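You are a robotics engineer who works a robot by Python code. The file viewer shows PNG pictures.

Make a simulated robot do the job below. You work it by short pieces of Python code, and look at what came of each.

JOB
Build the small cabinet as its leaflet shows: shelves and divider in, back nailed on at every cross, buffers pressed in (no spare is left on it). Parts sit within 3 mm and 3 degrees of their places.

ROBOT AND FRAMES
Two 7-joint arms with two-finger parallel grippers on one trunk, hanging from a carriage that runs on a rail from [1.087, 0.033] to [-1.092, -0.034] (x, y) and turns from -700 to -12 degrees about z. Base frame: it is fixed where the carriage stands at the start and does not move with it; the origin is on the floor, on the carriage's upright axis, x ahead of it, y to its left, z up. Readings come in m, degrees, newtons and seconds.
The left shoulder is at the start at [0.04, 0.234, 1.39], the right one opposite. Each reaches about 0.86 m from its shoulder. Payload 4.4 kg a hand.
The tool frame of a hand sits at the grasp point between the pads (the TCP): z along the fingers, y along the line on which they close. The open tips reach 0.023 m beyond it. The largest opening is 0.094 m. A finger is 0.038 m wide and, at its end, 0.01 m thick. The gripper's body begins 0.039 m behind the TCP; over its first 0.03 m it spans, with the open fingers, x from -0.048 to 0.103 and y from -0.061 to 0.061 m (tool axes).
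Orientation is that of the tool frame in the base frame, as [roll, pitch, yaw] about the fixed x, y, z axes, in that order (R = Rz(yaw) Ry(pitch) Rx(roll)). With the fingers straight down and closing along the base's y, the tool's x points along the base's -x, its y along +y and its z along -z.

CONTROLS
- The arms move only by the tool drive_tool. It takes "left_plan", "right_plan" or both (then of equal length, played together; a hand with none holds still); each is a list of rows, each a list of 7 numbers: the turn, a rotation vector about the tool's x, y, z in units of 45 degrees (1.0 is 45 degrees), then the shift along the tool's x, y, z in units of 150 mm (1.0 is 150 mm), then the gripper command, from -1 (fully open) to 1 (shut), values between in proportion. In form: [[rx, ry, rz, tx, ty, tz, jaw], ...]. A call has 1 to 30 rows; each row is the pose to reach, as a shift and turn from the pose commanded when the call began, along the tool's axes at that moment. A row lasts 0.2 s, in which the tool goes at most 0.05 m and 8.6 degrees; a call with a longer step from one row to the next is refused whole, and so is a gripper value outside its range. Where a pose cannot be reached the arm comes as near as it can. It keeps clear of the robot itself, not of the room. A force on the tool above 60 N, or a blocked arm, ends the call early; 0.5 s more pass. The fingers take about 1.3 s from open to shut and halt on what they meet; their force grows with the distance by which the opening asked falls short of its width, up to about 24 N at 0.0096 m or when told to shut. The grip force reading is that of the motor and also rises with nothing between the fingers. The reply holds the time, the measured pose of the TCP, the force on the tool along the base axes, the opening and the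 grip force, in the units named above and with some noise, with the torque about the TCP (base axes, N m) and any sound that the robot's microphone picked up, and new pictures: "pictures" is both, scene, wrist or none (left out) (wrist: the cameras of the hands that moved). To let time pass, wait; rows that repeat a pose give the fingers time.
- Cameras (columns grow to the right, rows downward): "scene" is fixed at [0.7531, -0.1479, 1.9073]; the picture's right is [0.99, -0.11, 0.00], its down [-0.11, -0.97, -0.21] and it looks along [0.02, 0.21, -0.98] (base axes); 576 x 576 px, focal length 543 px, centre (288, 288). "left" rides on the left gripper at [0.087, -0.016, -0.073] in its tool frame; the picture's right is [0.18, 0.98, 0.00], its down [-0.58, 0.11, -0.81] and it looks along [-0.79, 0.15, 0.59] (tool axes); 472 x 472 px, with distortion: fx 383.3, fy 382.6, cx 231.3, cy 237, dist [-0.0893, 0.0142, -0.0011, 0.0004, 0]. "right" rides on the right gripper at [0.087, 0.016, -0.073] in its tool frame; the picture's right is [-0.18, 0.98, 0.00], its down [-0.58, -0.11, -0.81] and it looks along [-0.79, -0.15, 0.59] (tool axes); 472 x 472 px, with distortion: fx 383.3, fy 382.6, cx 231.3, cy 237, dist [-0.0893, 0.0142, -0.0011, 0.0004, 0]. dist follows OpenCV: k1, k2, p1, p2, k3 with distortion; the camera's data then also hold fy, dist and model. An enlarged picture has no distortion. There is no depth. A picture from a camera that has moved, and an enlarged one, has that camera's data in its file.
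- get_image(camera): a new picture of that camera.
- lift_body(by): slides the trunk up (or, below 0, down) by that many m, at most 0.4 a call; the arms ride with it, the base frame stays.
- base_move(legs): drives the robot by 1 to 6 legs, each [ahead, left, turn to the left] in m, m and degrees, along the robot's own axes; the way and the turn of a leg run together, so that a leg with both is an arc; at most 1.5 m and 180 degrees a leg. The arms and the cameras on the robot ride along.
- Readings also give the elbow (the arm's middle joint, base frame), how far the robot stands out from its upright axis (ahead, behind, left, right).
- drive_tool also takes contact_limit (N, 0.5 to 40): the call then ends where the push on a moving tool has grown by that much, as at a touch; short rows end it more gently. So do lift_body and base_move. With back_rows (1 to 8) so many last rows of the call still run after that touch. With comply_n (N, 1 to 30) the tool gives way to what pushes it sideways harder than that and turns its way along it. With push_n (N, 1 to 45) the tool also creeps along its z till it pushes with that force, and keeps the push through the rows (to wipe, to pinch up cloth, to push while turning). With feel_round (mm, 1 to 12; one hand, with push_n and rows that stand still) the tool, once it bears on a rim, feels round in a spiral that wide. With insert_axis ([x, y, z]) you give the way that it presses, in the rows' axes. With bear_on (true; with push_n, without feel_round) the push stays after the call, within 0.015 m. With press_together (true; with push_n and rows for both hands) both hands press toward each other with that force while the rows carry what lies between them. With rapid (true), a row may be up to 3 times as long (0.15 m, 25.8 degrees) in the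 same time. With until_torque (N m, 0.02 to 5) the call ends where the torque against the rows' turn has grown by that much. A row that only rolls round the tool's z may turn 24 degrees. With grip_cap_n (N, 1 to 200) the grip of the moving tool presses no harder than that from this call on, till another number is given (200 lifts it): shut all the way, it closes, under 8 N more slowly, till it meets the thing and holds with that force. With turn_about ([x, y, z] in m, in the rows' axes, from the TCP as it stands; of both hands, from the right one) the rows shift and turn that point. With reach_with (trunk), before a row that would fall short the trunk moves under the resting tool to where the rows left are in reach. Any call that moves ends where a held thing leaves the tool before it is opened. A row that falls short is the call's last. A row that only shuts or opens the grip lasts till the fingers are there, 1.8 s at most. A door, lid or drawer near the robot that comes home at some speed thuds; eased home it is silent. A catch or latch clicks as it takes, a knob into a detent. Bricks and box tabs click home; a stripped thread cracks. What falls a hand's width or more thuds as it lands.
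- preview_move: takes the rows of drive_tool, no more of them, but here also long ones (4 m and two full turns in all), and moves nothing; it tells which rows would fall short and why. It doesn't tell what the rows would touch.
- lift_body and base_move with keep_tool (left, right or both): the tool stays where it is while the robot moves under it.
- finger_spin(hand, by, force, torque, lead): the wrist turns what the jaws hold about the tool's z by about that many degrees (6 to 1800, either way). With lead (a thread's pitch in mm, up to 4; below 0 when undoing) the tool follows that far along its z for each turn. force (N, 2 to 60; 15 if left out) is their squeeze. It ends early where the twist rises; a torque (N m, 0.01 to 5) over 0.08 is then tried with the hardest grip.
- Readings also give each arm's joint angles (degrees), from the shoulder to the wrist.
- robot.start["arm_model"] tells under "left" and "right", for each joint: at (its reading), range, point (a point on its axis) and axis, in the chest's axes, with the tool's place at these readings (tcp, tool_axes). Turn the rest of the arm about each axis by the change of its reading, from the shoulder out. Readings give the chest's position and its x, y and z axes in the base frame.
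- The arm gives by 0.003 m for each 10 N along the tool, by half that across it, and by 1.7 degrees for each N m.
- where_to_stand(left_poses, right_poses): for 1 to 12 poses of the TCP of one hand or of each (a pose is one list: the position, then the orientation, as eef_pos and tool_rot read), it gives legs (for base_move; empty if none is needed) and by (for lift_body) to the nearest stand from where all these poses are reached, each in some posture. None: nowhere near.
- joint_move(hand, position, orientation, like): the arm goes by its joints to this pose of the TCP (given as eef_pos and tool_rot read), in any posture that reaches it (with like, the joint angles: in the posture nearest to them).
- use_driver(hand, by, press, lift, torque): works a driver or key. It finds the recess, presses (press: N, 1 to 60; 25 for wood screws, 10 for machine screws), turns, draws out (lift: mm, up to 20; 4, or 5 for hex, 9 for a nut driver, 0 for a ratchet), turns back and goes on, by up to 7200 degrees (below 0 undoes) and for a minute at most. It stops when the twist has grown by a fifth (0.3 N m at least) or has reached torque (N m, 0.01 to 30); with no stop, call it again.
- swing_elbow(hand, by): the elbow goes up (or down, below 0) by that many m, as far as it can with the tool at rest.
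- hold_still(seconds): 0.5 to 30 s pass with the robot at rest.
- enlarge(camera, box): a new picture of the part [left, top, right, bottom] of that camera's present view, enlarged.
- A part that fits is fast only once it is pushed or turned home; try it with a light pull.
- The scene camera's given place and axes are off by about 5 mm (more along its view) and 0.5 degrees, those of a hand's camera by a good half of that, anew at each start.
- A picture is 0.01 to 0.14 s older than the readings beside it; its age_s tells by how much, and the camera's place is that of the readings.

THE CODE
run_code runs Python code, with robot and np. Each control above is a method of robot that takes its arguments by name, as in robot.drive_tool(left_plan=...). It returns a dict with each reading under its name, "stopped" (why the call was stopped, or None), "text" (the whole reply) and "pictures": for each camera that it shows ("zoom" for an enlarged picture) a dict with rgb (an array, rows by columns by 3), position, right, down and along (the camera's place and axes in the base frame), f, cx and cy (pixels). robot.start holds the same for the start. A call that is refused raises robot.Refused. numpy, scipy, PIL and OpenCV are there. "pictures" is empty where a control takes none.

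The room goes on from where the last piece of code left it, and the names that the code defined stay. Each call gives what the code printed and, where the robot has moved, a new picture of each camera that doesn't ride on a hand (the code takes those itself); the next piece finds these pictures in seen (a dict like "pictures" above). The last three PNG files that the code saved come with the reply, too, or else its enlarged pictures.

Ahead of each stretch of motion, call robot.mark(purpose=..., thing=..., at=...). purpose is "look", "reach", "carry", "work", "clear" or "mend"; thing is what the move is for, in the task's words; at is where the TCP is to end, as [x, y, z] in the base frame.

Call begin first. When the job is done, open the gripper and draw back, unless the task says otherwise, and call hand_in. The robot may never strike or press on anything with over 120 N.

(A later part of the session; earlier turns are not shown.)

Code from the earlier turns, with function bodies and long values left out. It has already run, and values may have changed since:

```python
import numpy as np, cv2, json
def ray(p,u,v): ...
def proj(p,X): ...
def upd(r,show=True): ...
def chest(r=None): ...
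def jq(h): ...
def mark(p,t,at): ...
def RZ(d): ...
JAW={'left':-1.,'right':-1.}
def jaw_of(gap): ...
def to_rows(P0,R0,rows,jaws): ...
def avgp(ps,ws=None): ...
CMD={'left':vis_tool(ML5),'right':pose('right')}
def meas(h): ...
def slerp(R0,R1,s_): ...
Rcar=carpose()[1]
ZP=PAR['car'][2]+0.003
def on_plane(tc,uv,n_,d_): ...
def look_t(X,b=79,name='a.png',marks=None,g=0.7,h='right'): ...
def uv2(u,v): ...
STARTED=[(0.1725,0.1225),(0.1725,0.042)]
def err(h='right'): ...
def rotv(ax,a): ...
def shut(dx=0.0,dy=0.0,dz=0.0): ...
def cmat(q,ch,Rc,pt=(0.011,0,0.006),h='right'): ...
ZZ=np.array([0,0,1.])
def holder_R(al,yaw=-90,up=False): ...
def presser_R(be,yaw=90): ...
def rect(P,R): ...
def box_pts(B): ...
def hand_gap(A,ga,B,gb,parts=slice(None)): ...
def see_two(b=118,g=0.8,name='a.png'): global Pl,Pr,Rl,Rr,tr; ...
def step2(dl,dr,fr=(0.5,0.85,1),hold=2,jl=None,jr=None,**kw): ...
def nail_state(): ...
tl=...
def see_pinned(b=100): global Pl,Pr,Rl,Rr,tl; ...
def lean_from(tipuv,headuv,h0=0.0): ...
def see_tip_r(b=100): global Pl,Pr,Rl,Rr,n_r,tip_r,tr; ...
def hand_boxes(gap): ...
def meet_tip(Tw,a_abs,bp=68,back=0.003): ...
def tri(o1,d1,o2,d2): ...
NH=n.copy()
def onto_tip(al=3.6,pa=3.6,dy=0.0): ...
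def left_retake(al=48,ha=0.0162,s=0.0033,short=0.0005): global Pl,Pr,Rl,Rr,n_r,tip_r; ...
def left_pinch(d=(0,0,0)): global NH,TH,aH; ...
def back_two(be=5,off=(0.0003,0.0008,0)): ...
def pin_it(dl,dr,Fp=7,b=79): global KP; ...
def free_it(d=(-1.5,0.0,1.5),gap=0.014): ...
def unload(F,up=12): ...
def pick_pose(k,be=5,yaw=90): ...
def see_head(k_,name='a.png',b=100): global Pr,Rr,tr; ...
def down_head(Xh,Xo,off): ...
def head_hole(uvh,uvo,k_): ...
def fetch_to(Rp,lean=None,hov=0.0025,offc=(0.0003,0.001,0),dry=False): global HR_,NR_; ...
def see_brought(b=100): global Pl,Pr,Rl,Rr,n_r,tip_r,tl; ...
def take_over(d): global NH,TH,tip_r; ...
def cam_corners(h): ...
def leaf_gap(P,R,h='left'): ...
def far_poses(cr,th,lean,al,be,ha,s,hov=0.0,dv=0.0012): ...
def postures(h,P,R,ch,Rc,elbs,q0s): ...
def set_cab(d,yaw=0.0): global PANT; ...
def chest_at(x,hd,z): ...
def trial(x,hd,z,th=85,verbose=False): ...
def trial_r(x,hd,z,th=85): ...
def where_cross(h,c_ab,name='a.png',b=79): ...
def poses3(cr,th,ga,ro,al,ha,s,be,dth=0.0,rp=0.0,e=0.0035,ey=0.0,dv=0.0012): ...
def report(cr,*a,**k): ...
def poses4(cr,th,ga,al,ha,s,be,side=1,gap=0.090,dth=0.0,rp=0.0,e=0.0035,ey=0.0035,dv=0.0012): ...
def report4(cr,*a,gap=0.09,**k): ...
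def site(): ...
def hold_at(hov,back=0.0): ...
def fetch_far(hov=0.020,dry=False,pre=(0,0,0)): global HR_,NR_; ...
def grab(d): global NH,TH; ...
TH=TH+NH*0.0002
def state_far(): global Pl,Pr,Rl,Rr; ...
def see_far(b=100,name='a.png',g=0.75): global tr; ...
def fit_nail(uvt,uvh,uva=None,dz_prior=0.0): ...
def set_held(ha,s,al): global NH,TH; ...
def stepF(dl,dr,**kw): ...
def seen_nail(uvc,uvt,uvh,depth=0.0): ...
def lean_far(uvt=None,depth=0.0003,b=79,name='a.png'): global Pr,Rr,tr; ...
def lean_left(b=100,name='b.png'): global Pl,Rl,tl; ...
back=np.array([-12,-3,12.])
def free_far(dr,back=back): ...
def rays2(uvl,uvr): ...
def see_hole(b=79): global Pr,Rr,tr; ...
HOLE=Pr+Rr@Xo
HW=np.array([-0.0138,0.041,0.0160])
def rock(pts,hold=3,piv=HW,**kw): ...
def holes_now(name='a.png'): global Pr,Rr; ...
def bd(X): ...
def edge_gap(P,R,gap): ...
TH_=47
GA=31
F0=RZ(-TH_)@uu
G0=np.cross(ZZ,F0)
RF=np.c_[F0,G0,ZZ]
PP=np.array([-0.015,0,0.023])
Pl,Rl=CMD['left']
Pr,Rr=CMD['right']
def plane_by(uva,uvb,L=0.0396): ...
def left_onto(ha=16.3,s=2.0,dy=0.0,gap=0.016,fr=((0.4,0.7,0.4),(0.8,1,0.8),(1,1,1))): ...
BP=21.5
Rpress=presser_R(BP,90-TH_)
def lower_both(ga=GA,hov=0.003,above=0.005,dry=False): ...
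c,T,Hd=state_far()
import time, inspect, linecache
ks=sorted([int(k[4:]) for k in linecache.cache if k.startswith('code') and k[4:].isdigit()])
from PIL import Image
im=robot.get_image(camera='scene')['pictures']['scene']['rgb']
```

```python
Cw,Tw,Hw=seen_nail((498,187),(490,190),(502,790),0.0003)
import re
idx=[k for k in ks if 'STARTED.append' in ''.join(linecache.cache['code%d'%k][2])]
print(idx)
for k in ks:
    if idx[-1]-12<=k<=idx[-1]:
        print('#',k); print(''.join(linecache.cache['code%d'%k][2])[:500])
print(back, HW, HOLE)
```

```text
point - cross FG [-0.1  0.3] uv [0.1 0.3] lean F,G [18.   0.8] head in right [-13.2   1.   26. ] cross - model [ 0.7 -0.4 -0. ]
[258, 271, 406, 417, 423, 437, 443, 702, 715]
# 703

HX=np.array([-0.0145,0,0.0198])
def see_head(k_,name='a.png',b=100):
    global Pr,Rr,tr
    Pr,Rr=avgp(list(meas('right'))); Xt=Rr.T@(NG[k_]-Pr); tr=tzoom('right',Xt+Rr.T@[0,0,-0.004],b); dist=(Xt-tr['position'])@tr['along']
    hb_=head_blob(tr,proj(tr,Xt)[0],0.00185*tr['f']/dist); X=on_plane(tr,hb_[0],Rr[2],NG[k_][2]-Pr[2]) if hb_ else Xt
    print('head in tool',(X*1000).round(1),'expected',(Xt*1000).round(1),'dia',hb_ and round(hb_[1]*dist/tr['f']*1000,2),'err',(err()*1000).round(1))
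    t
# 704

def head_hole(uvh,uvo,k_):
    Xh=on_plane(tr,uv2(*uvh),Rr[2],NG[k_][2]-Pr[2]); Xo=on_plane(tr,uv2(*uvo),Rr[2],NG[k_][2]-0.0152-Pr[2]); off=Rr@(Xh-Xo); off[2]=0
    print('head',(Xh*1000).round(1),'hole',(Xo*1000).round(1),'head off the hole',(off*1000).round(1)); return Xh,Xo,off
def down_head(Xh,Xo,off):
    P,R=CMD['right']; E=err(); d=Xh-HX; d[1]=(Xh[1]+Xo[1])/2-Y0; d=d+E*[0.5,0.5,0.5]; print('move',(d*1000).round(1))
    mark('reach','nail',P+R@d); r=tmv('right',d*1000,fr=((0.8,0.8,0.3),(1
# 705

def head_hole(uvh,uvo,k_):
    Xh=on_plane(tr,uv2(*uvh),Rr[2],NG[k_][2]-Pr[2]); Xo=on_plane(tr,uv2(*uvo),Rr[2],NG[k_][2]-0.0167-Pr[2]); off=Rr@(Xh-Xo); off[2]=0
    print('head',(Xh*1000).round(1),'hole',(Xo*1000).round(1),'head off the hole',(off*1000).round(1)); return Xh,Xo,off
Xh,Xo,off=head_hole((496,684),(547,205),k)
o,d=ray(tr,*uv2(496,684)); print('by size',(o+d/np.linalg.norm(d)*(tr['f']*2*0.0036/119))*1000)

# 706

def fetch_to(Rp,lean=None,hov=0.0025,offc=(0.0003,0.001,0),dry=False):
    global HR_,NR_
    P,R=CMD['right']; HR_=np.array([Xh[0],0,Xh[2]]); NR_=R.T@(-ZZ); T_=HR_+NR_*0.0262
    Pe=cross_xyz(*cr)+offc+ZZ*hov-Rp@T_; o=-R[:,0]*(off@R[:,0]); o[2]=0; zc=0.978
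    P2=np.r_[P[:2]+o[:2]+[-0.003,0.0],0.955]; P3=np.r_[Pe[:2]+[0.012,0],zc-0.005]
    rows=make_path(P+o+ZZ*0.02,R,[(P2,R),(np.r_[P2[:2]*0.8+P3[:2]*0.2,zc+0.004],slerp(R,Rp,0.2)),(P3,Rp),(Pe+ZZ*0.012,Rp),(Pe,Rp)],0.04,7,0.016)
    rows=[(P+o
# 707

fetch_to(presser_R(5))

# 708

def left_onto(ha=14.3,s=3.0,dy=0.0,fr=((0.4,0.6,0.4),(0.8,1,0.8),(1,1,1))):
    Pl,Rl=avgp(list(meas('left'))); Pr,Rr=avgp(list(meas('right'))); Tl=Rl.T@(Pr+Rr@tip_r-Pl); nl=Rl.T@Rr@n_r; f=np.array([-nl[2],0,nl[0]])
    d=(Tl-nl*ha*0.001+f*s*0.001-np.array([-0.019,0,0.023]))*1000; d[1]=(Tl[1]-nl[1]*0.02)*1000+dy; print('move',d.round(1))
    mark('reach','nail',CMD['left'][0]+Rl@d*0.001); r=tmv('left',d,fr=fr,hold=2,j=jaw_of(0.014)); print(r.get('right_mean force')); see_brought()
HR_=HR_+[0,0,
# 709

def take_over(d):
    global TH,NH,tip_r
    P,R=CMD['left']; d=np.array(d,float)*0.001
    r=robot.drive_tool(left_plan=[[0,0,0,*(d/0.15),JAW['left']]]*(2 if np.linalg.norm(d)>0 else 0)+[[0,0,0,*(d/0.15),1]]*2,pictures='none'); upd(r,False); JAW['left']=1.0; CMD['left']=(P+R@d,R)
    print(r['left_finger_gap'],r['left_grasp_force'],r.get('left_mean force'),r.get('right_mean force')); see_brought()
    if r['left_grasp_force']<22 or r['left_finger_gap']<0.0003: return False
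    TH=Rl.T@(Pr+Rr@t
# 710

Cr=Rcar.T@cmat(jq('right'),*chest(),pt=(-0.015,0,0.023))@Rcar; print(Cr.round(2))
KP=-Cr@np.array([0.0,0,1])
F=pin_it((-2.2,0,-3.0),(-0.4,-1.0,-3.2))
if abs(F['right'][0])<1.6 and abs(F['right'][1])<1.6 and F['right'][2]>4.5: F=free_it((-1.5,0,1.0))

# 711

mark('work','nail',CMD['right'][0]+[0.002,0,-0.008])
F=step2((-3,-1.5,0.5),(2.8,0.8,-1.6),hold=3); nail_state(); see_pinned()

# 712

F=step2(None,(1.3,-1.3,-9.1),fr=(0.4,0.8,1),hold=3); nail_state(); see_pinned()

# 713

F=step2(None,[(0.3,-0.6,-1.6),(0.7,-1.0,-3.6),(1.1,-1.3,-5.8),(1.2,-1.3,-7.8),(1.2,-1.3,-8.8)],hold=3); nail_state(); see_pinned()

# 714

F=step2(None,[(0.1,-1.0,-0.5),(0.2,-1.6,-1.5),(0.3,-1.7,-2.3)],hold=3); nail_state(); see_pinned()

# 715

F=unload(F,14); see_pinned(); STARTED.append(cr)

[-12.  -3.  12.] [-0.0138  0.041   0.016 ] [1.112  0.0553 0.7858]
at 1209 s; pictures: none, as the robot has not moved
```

```python
print((RF.T@Rr).round(2))
mark('work','nail',CMD['right'][0]+RF@np.array([-0.002,0,-0.006]))
shut(1.0,1.0,0.0)
F=stepF(None,[(-0.6,-0.1,-1.8),(-1.2,-0.4,-3.8),(-1.7,-0.7,-5.3)],hold=3)
see_far(79)
```

```text
[[ 0.93  0.   -0.37]
 [ 0.   -1.    0.  ]
 [-0.37 -0.   -0.93]]
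shut 0.0 18.0 [0.4, -0.2, -1.2]
FL [-2.3  0.2  4.4] FR [ 2.7 -0.3  5.6] gaps 0.0005 0.0 grip 23.9  []
FGZ: tip [ 1.2  0.6 -0.5] head [ 9.4  0.7 24.4] finger [ 8.7 -1.5 24.6] head in right [-14.3  -2.2  22.9]
marks [[490.0, 194.0], [452.0, 176.0], [464.0, 794.0]]
at 1211 s; pictures: scene, a.png
```

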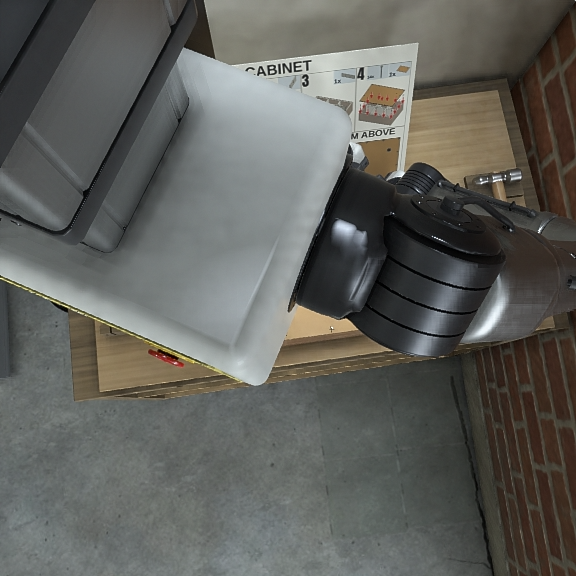

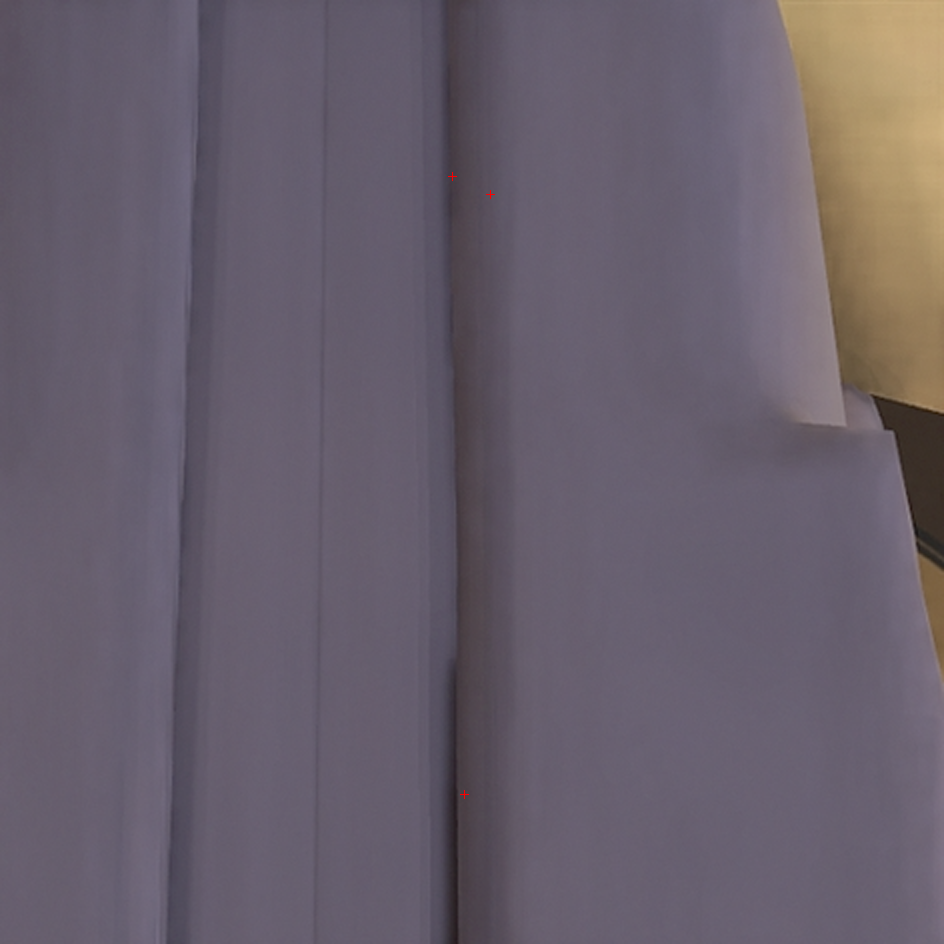

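```python
F=stepF([(-1.0,0,0.3),(-2.6,0,1.0),(-4.0,0,1.5),(-4.6,0,1.8)],[(-1.2,0,-0.8),(-2.8,0,-1.1),(-4.2,0,-1.1),(-4.8,0,-1.1)],hold=3)
c,T,Hd=state_far()
```

```text
FL [ 1.5 -1.   0. ] FR [ 3.7  0.2 11.1] gaps 0.0005 0.0 grip 24.3  []
FGZ: tip [-1.3  0.2  0.3] head [ 6.7  0.2 25.2] finger [ 5.6 -0.2 25.4] head in right [-13.8  -0.4  22.7]
at 1213 s; pictures: scene
```

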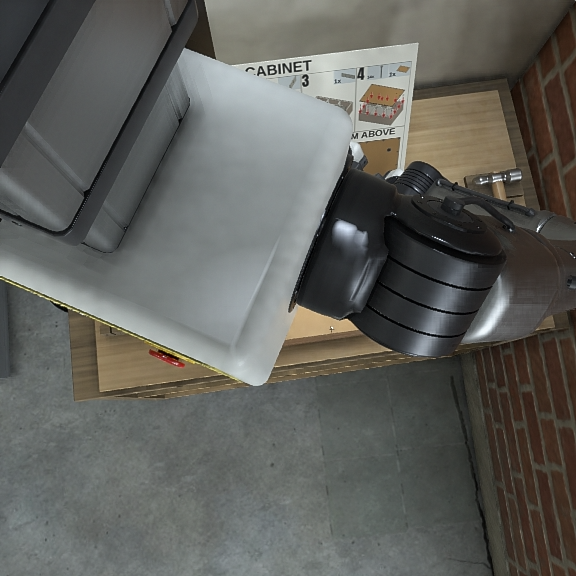

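```python
r=robot.drive_tool(left_plan=[[0,0,0,0,0,0,1]]*4,grip_cap_n=3,pictures='none'); upd(r,False)
print(r['left_finger_gap'],r['left_grasp_force'],(RF.T@np.array(r['left_mean force'])).round(1),(RF.T@np.array(r.get('right_mean force',r['right_contact_force']))).round(1))
c,T,Hd=state_far()
```

```text
0.0005 24.7 [ 1.6 -0.5  0.3] [ 3.7  0.  11.2]
FGZ: tip [-1.4  0.2  0.3] head [ 6.6  0.2 25.2] finger [ 5.5 -0.2 25.4] head in right [-13.8  -0.4  22.8]
at 1214 s; pictures: scene
```

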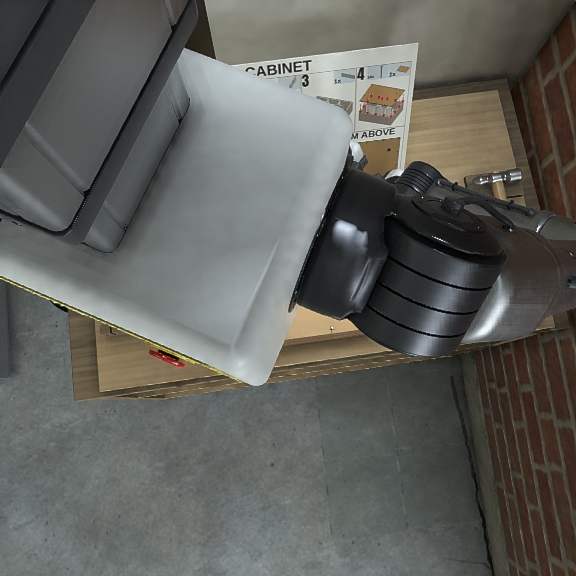

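```python
j=jaw_of(0.012)
r=robot.drive_tool(left_plan=[[0,0,0,0,0,0,j]]*3,grip_cap_n=200,pictures='none'); upd(r,False); JAW['left']=j
print(r['left_finger_gap'],r['left_grasp_force'],(RF.T@np.array(r['left_mean force'])).round(1),(RF.T@np.array(r.get('right_mean force',r['right_contact_force']))).round(1))
c,T,Hd=state_far(); lean_left(100)
```

```text
0.0115 0.0 [ 0.3  0.3 -0.1] [ 3.1  0.1 11.2]
FGZ: tip [-3.7  1.1  0.5] head [ 4.5  1.2 25.4] finger [ 3.8  0.1 25.2] head in right [-14.5  -1.1  22.6]
left marks [[514.0, 168.0], [447.0, 798.0], [466.0, 623.0]]
at 1215 s; pictures: scene, b.png
```

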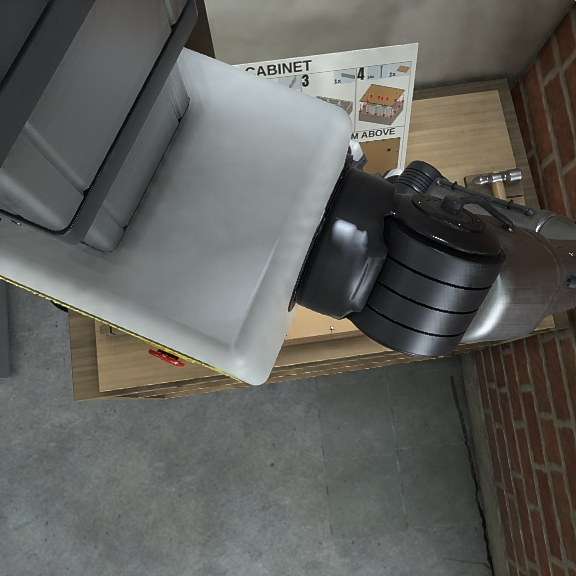

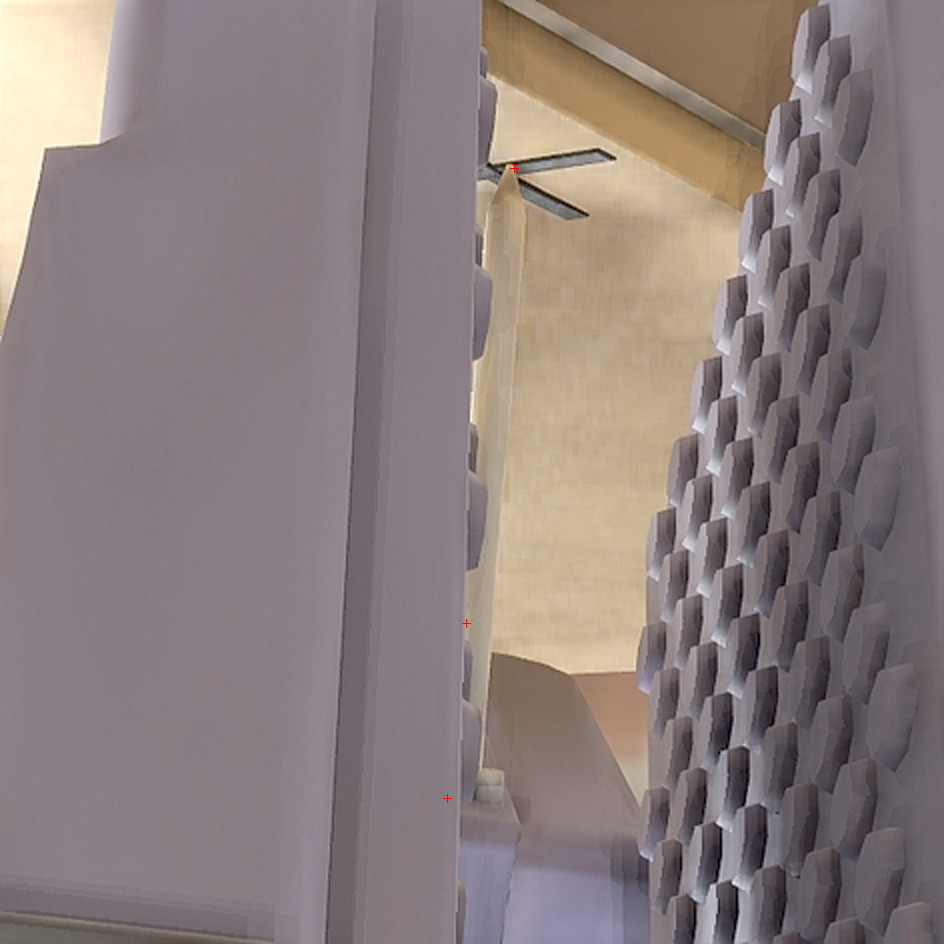

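```python
def rock2(pts,dl=None,hold=3,piv=None,jl=None,dry=False,**kw):
    """right: rows (F,G,Z mm, pitch deg) about the nail's head; left: rows (F,G,Z mm)"""
    piv=np.array([-0.0143,0,0.023]) if piv is None else piv
    P,R=CMD['right']; X=P+R@piv; rows=[]
    for p_ in pts:
        Rn=rotv(G0,p_[3])@R; rows.append((X+RF@np.array(p_[:3])*0.001-Rn@piv,Rn))
    rows+=[rows[-1]]*hold; plans={'right_plan':to_rows(P,R,rows,[JAW['right']]*len(rows))}
    Pl_,Rl_=CMD['left']; jl=JAW['left'] if jl is None else jl; lr=[(Pl_,Rl_)]*len(rows)
    if dl is not None:
        lr=[(Pl_+RF@np.array(d)*0.001,Rl_) for d in dl]; lr+=[lr[-1]]*(len(rows)-len(lr)); plans['left_plan']=to_rows(Pl_,Rl_,lr,[jl]*len(lr))
    if dry:
        print([round(hand_gap(a,0.016,b,0.001)*1000,1) for a,b in zip(lr,rows)]); return
    r=robot.drive_tool(**plans,pictures='none',**kw); upd(r,False); CMD['right']=rows[-1]; CMD['left']=lr[-1]; JAW['left']=jl
    Pm,Rm=avgp(list(meas('right'))); F=RF.T@np.array(r.get('right_mean force',r['right_contact_force']))
    print('FR',F.round(1),'FL',(RF.T@np.array(r['left_contact_force'])).round(1),'M',(RF.T@np.array(r['right_wrist_torque'])).round(2),'finger',(RF.T@(Pm+Rm@PP-site())*1000).round(1),'pitch',np.degrees(np.arcsin(-Rm[:,2]@F0)).round(1),r['stopped'] or '',[l for l in r['text'].split('\n') if 'sound' in l.lower()]); return F
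pts=[(-0.3,0,0,0),(-0.6,0,0,0),(-0.9,0,0,-2),(-1.2,0,0,-5),(-1.4,0,0,-8)]
dl=[back*0.3,back*0.65,back*0.9,back,back]
rock2(pts,dl,dry=True)
rock2([(0,0,0,-a) for a in (8,12,16.5)],[back],dry=True)
print(np.round(leaf_gap(CMD['left'][0]+RF@back*0.001,CMD['left'][1]),4))
print((RF.T@cmat(jq('right'),*chest(),pt=(-0.015,0,0.023))@RF).round(2))
```

```text
[2.7, 4.9, 7.0, 4.9, 1.1, 1.1, 1.1, 1.1]
[2.5, -2.4, -8.0, -8.0, -8.0, -8.0]
[-0.001   0.0335  0.0486]
[[ 0.92  0.01 -0.24]
 [ 0.01  0.85  0.12]
 [-0.24  0.12  0.47]]
at 1215 s; pictures: none, as the robot has not moved
```

```python
Pl_,Rl_=CMD['left']; P,R=CMD['right']; piv=np.array([-0.0143,0,0.023]); X=P+R@piv
for bk in [(-12,-3,12),(-16,-6,12),(-20,-8,12),(-20,-8,25),(-16,-6,35),(-20,-6,45),(-24,-10,12),(-24,-14,12),(-20,-10,5)]:
    A=(Pl_+RF@np.array(bk)*0.001,Rl_); g=[]
    for a in (8,12,16.5):
        Rn=rotv(G0,-a)@R; g.append(round(hand_gap(A,0.016,(X+RF@np.array([-0.003,0,-0.004])-Rn@piv,Rn),0.001)*1000,1))
    print(bk,g,np.round(np.array(leaf_gap(*A))*1000,1))
for yaw in (8,15,22):
  for bk in [(-12,-3,12),(-14,-3,12),(-16,-5,12)]:
    c=site()+ZZ*0.02; Ry=RZ(yaw); A=(c+Ry@(Pl_+RF@np.array(bk)*0.001-c),Ry@Rl_); g=[]
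    for a in (8,12,16.5):
        Rn=rotv(G0,-a)@R; g.append(round(hand_gap(A,0.016,(X+RF@np.array([-0.003,0,-0.004])-Rn@piv,Rn),0.001)*1000,1))
    print(yaw,bk,g,np.round(np.array(leaf_gap(*A))*1000,1))
```

```text
(-12, -3, 12) [0.5, -4.7, -8.4] [-1.  33.5 48.6]
(-16, -6, 12) [4.4, -0.7, -6.7] [-1.7 32.8 47.9]
(-20, -8, 12) [8.3, 3.2, -2.7] [-3.1 31.5 46.6]
(-20, -8, 25) [11.3, 5.4, -1.5] [ 3.4 38.  53.1]
(-16, -6, 35) [9.8, 3.1, -4.7] [ 9.8 44.3 59.4]
(-20, -6, 45) [12.7, 7.8, 0.2] [12.2 46.8 61.9]
(-24, -10, 12) [12.2, 7.2, 1.3] [-4.4 30.1 45.2]
(-24, -14, 12) [12.2, 7.2, 1.3] [-2.  32.5 47.6]
(-20, -10, 5) [6.6, 2.1, -3.3] [-5.4 29.2 44.3]
8 (-12, -3, 12) [-1.2, -5.7, -9.4] [15.3 36.3 59.7]
8 (-14, -3, 12) [0.5, -4.5, -9.3] [14.3 35.2 58.6]
8 (-16, -5, 12) [2.0, -2.3, -7.4] [14.5 35.5 58.9]
15 (-12, -3, 12) [-2.9, -6.8, -8.9] [31.2 40.  70.4]
15 (-14, -3, 12) [-1.1, -4.9, -9.4] [30.2 39.1 69.5]
15 (-16, -5, 12) [0.3, -3.5, -8.2] [30.8 39.7 70.1]
22 (-12, -3, 12) [-3.0, -6.8, -9.1] [48.1 45.  81.9]
22 (-14, -3, 12) [-1.2, -5.9, -8.6] [47.4 44.3 81.2]
22 (-16, -5, 12) [-0.2, -3.4, -8.0] [48.3 45.1 82.1]
at 1215 s; pictures: none, as the robot has not moved
```

```python
dl=[(-3.5,-1,3.5),(-9,-2.5,9),(-16,-4,17),(-23,-5,26),(-28,-6,32)]
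pts=[(-0.1,0,0,0),(-0.2,0,-0.1,-0.5),(-0.3,0,-0.2,-3),(-0.4,0,-0.3,-6),(-0.5,0,-0.4,-9)]
rock2(pts,dl,dry=True)
mark('work','nail',CMD['right'][0])
F=rock2(pts,dl,jl=jaw_of(0.020)); lean_left(100)
```

```text
[2.9, 6.7, 13.4, 18.9, 20.8, 20.8, 20.8, 20.8]
FR [ 2.9  0.5 13.7] FL [ 0.1 -0.1  0.4] M [ 0.02  0.18 -0.01] finger [ 0.9  0.3 25.4] pitch 13.0  []
left marks [[502.0, 239.0], [450.0, 742.0], [464.0, 602.0]]
at 1217 s; pictures: scene, b.png
```

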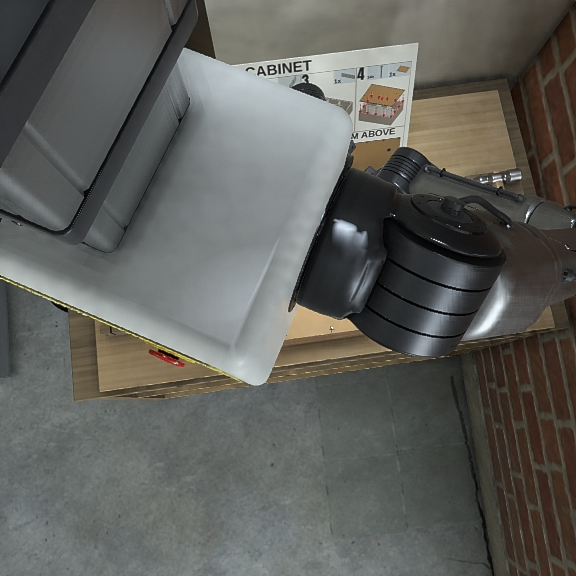

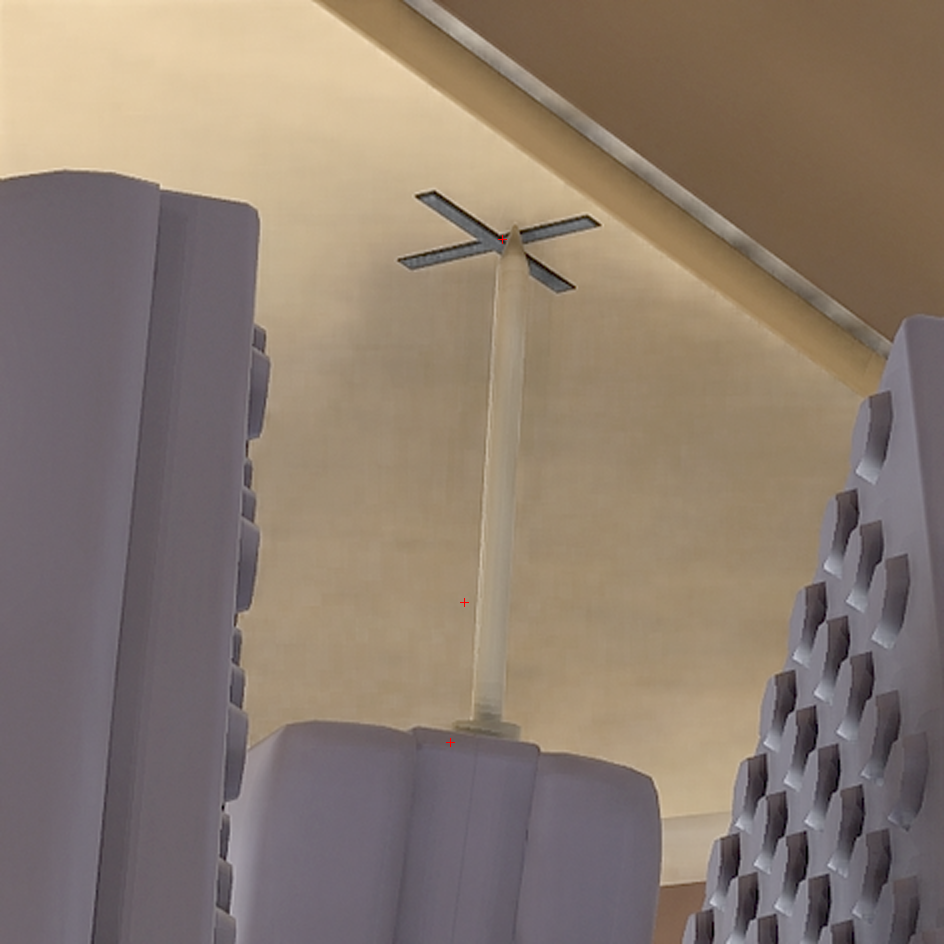

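```python
def seen_left(uvc,uvt,uvh,L=0.025):
    """cross, point on the back, and the centre of the head's underside in the left camera's last enlargement"""
    Cw=Pl+Rl@on_plane(tl,uv2(*uvc),Rl[2],ZP-Pl[2]); Tw=Pl+Rl@on_plane(tl,uv2(*uvt),Rl[2],ZP-Pl[2])
    o,d=ray(tl,*uv2(*uvh)); o=Pl+Rl@o; d=Rl@d; d/=np.linalg.norm(d); b_=(Tw-o)@d; t=b_-np.sqrt(max(0,L*L-np.linalg.norm(o+d*b_-Tw)**2)); Hw=o+d*t
    e=RF.T@(Hw-Tw); print('point - cross FG',(RF.T@(Tw-Cw)*1000).round(1)[:2],'uv',(Rcar.T@(Tw-Cw)*1000).round(1)[:2],'lean F,G',np.degrees(np.arctan2(e[:2],e[2])).round(1),'view',(RF.T@d).round(2)); return Cw,Tw,Hw
tl0=tl
c=site(); t2=look_t(Rl.T@(c+ZZ*0.025-Pl),40,'a.png',g=0.6,marks=[],h='left')
for L in (0.025,0.0247):
    for v in (722,728): seen_left((497,242),(515,225),(487,v),L)
```

```text
Traceback (most recent call last):
  File "code810", line 7, in <module>
    c=site(); t2=look_t(Rl.T@(c+ZZ*0.025-Pl),40,'a.png',g=0.6,marks=[],h='left')
                 ~~~~~~^^^^^^^^^^^^^^^^^^^^^^^^^^^^^^^^^^^^^^^^^^^^^^^^^^^^^^^^^
  File "code107", line 4, in look_t
    tc=tzoom(h,np.array(X),b); tc['rgb0']=tc['rgb']; tc['rgb']=np.clip((tc['rgb']/255.)**g*255,0,255).astype(np.uint8); show_t(tc,marks if marks is not None else [X],name); return tc
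                                                                                                                        ~~~~~~^^^^^^^^^^^^^^^^^^^^^^^^^^^^^^^^^^^^^^^^^^^^^
  File "code86", line 13, in show_t
    for u,v in proj(tc,X): cv2.drawMarker(im,(int((u+.5)*s),int((v+.5)*s)),(255,0,0),cv2.MARKER_CROSS,9,1)
               ~~~~^^^^^^
  File "code5", line 16, in proj
    X=np.atleast_2d(X); c=(X-np.array(p['position']))@camR(p)
                           ~^~~~~~~~~~~~~~~~~~~~~~~~
ValueError: operands could not be broadcast together with shapes (1,0) (3,)
at 1217 s; pictures: 4429_zoom.png
```

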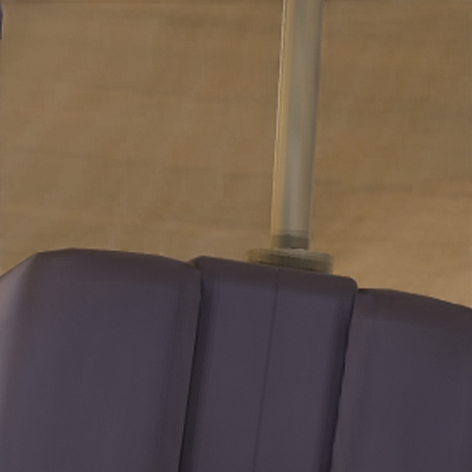

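```python
for v in (722,728): seen_left((497,242),(515,225),(487,v),0.0247)
t2=look_t(Rl.T@(c+ZZ*0.025-Pl),24,'a.png',g=0.5,marks=[Rl.T@(c+ZZ*0.0262-Pl)],h='left')
Pr,Rr=avgp(list(meas('right')))
mk=[Rl.T@(Pr+Rr@np.array(x)-Pl) for x in ((-0.019,0,0.023),(-0.0143,0,0.023))]; print((proj(tl,mk)*2+.5).round(0).tolist())
```

```text
point - cross FG [-2.3  0.5] uv [-1.2  2. ] lean F,G [8.5 3.8] view [ 0.95  0.13 -0.29]
point - cross FG [-2.3  0.5] uv [-1.2  2. ] lean F,G [16.4  5.1] view [ 0.95  0.13 -0.29]
[[465.0, 729.0], [453.0, 733.0]]
at 1217 s; pictures: a.png
```

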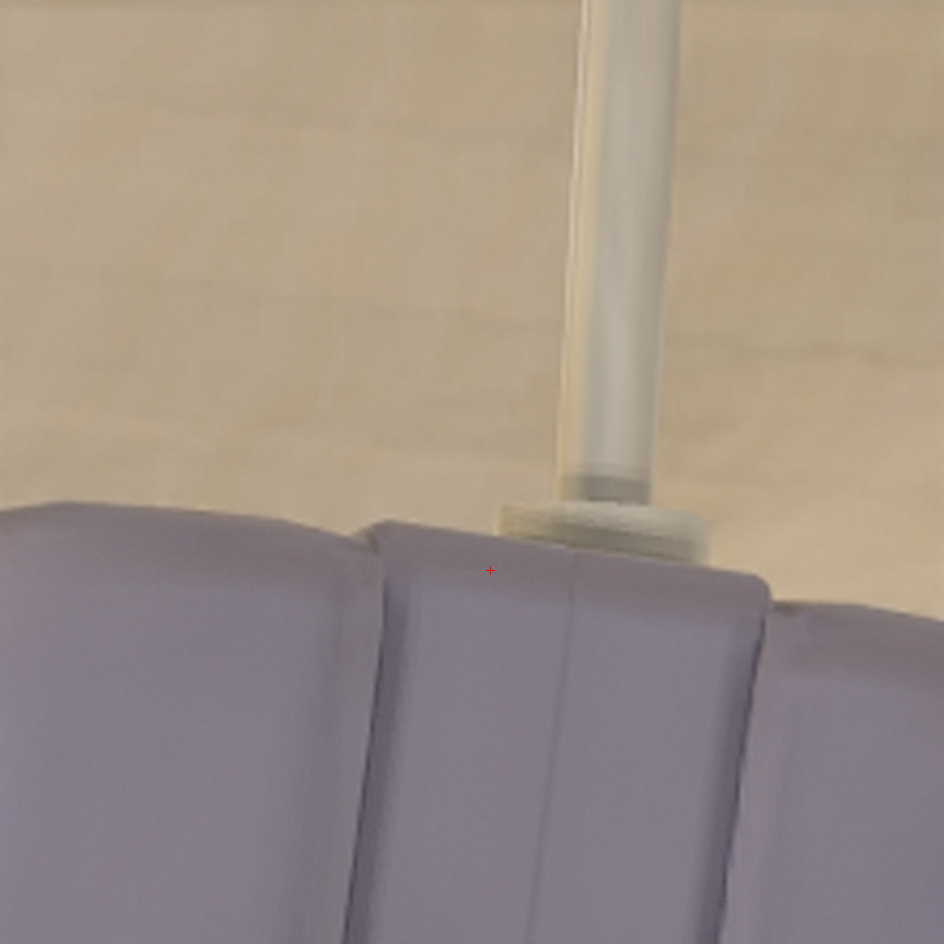

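```python
F=rock2([(-0.2,-0.4,0,-2.5),(-0.5,-0.8,-0.1,-5.5),(-0.7,-1.0,-0.2,-7.5)]); lean_left(100)
t2=look_t(Rl.T@(c+ZZ*0.025-Pl),24,'a.png',g=0.5,marks=[Rl.T@(c+ZZ*0.0262-Pl)],h='left')
```

```text
FR [ 1.6  0.2 13.3] FL [ 0.1 -0.8  0.1] M [-0.01  0.17 -0.02] finger [ 0.  -0.9 25.5] pitch 5.7  []
left marks [[500.0, 241.0], [448.0, 743.0], [463.0, 603.0]]
at 1219 s; pictures: scene, b.png, a.png
```

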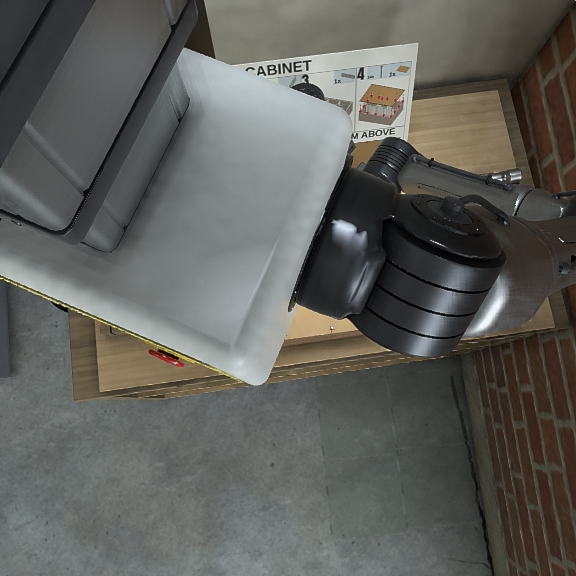

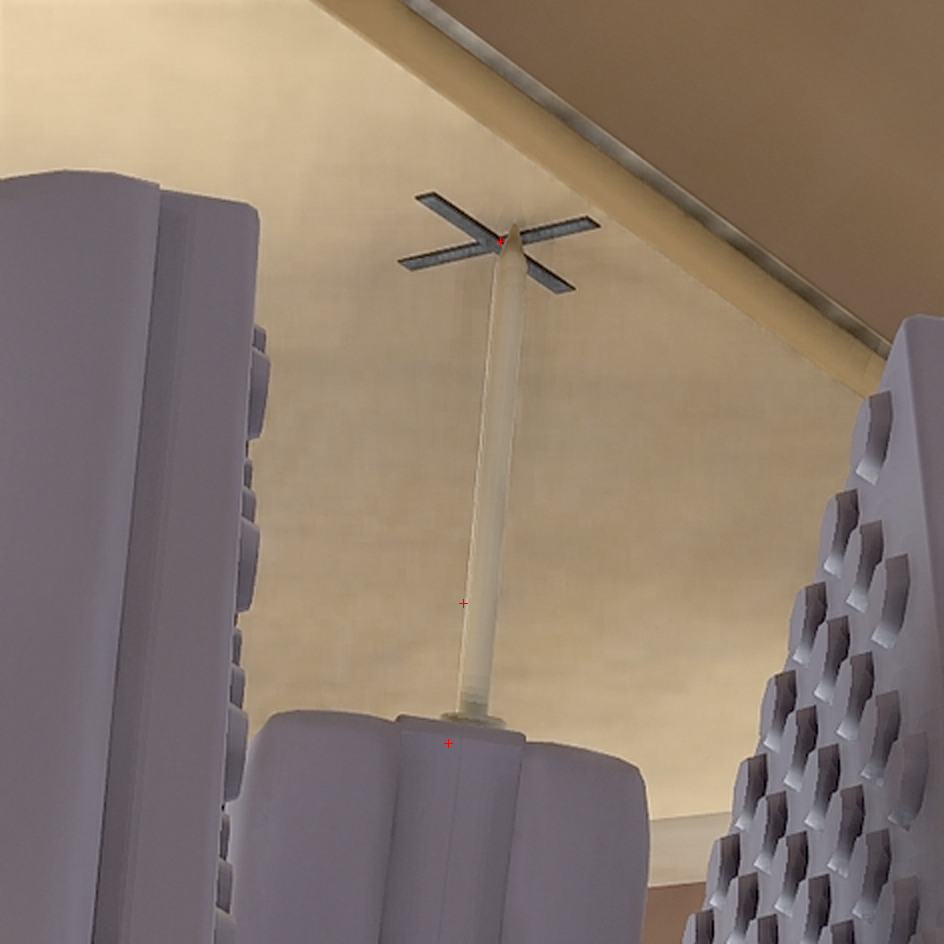

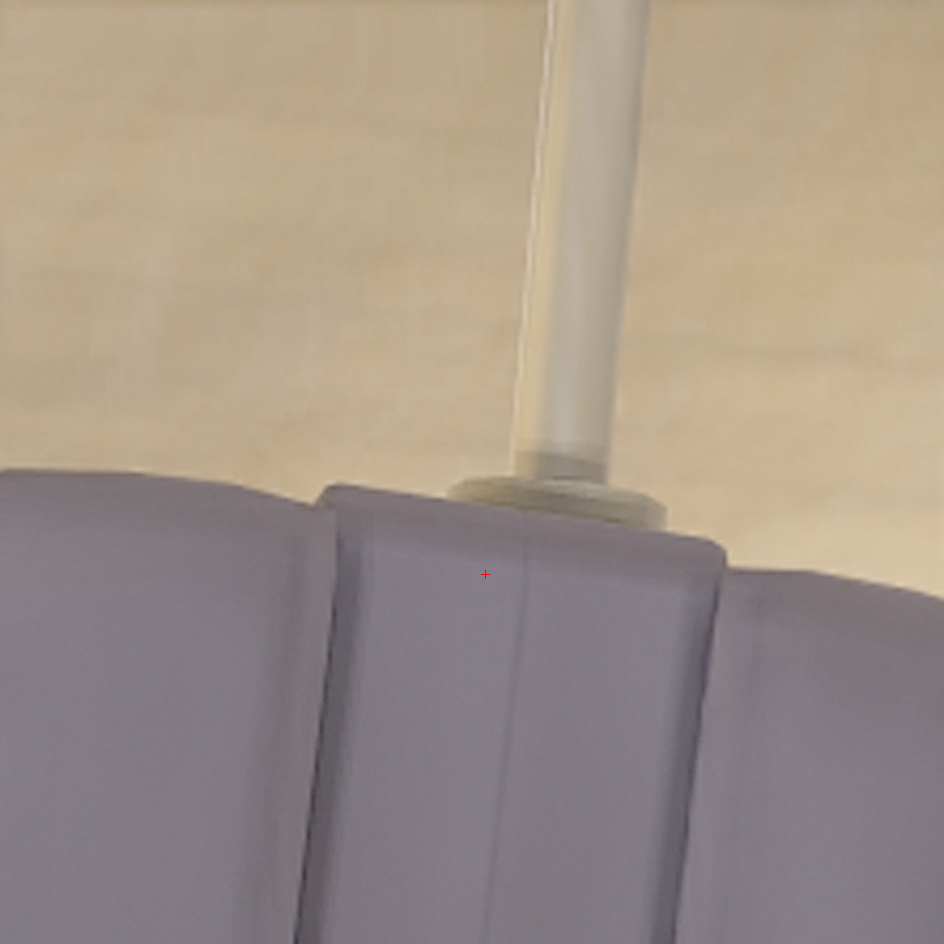

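```python
F=rock2([(-0.7,0,0,-0.5),(-1.4,0,0,-1.0)]); lean_left(100)
t2=look_t(Rl.T@(c+ZZ*0.025-Pl),24,'a.png',g=0.5,marks=[Rl.T@(c+ZZ*0.0262-Pl)],h='left')
```

```text
FR [ 0.8 -0.2 15.6] FL [-0.4 -0.1 -0.6] M [0.03 0.21 0.02] finger [-2.  -1.1 25.6] pitch 4.9  []
left marks [[498.0, 240.0], [446.0, 741.0], [461.0, 602.0]]
at 1220 s; pictures: scene, b.png, a.png
```

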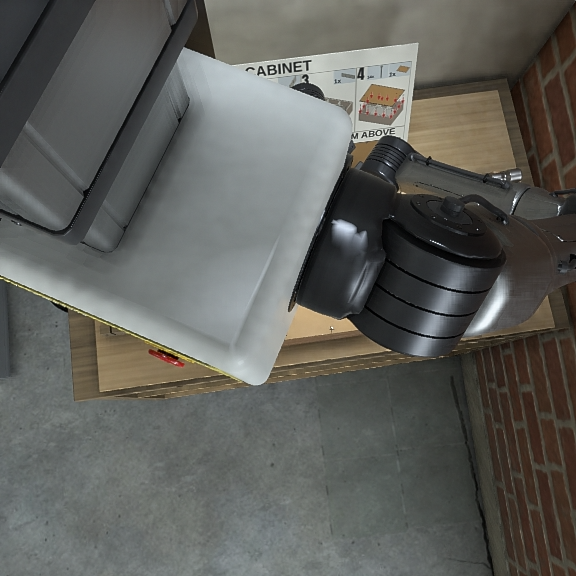

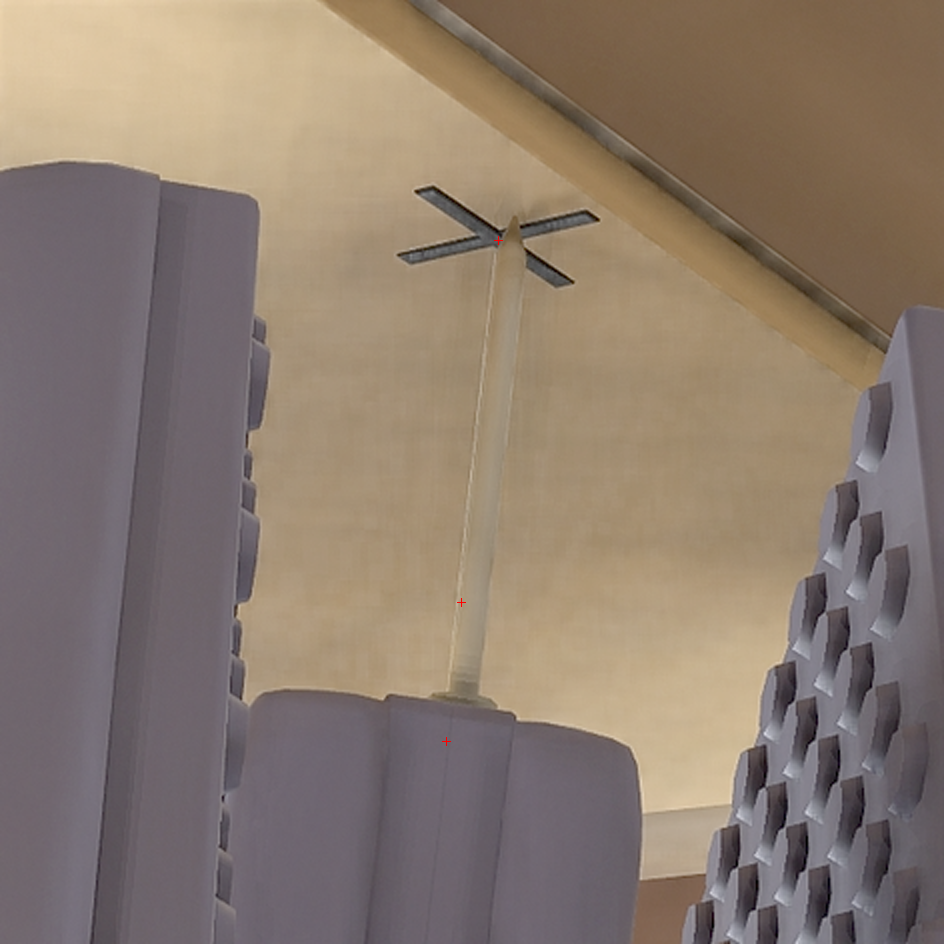

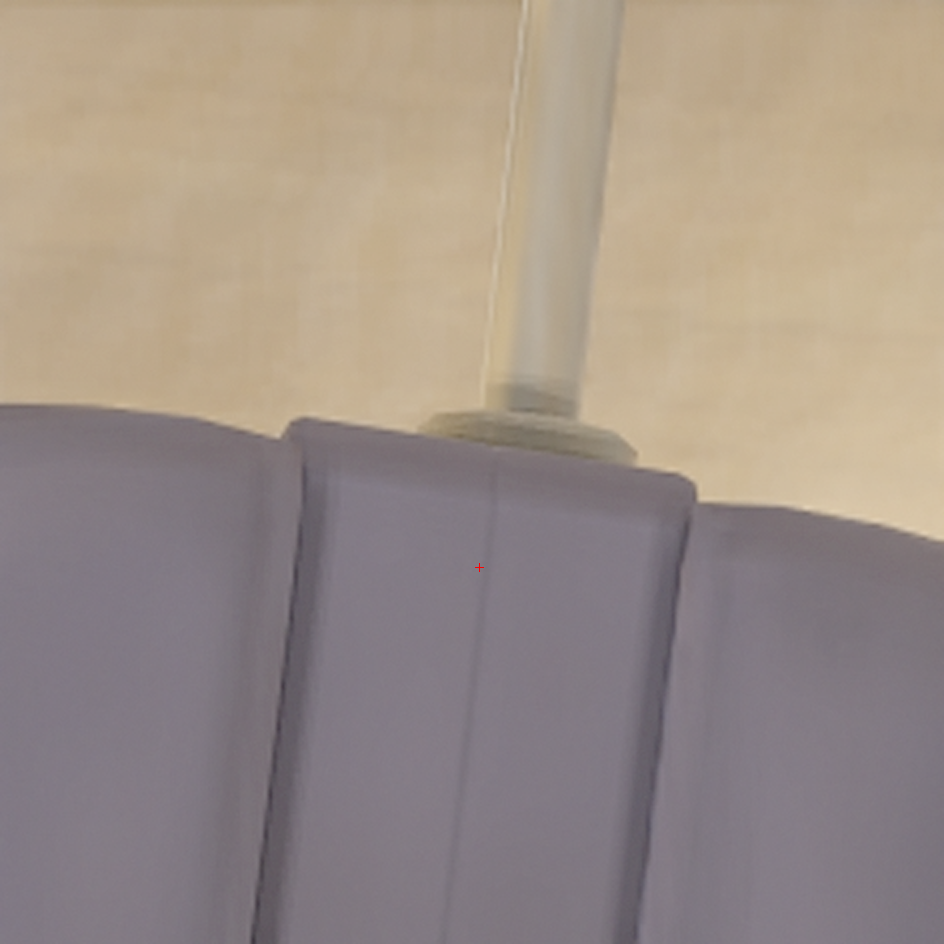

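```python
mark('work','nail',CMD['right'][0]+[0,0,-0.008])
F=stepF(None,(2.1,-1.3,-6.8),fr=(0.35,0.75,1),hold=3); state_far(); lean_left(100)
```

```text
FL [0.1 0.3 0.4] FR [ 2.3 -0.1 25.4] gaps 0.0204 0.0 grip 0.1  []
FGZ: tip [-31.8  -3.7  30.6] head [-23.7  -3.7  55.5] finger [ 0.2 -0.7 24. ] head in right [-41.6   2.8  -6.2]
left marks [[505.0, 239.0], [453.0, 743.0], [467.0, 603.0]]
at 1221 s; pictures: scene, b.png
```

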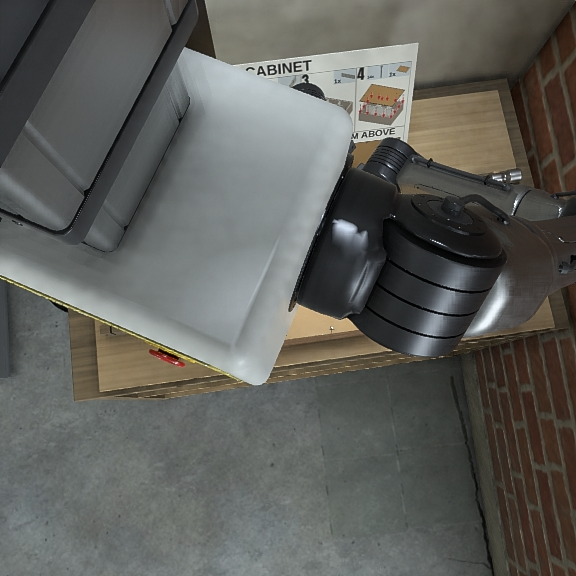

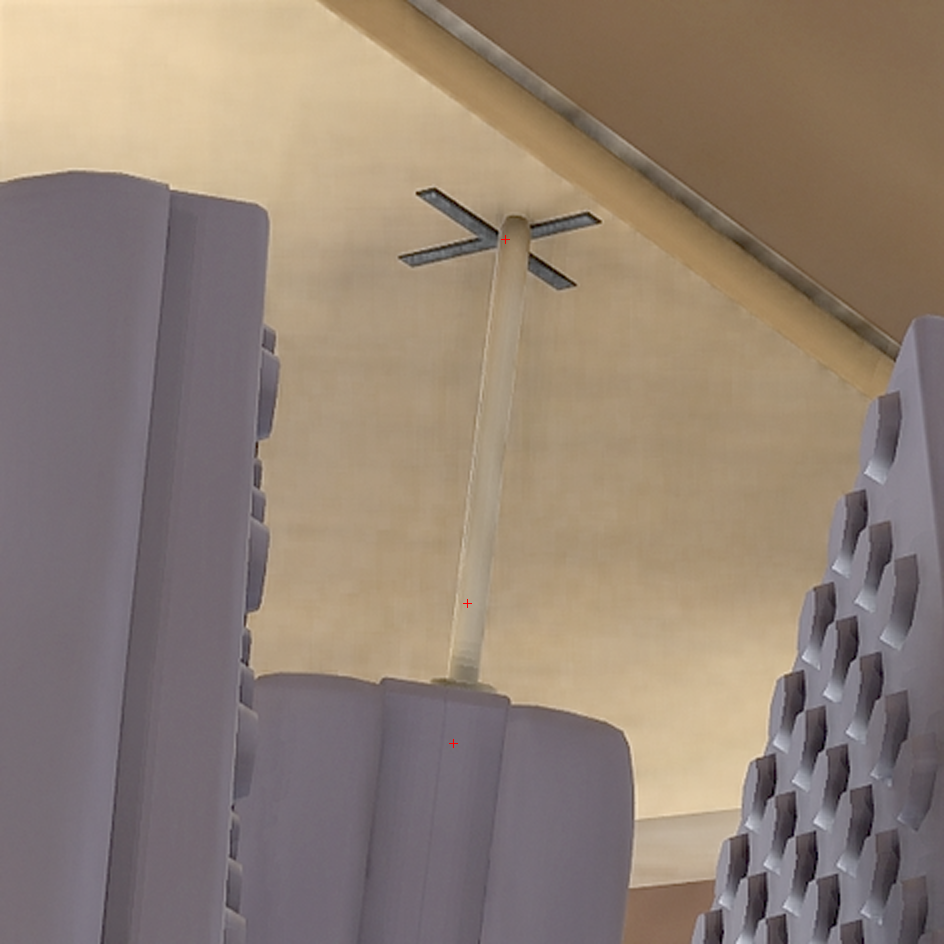

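```python
t2=look_t(Rl.T@(c+ZZ*0.0235-Pl),24,'a.png',g=0.5,marks=[Rl.T@(c+ZZ*0.0262-Pl)],h='left')
Pr,Rr=avgp(list(meas('right'))+list(meas('right'))); print((RF.T@(Pr+Rr@PP-c)*1000).round(1),np.degrees(np.arcsin(-Rr[:,2]@F0)).round(1))
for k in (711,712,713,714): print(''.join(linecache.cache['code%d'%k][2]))
```

```text
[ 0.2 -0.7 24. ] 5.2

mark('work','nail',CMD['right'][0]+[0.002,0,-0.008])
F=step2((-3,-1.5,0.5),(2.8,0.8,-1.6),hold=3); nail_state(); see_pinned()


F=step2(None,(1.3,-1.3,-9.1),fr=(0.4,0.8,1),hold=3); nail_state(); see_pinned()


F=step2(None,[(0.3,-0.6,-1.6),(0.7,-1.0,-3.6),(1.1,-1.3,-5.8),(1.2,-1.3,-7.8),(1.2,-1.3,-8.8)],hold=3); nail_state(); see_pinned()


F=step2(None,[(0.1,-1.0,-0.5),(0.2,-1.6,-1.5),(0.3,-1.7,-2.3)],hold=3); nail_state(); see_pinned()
at 1221 s; pictures: a.png
```

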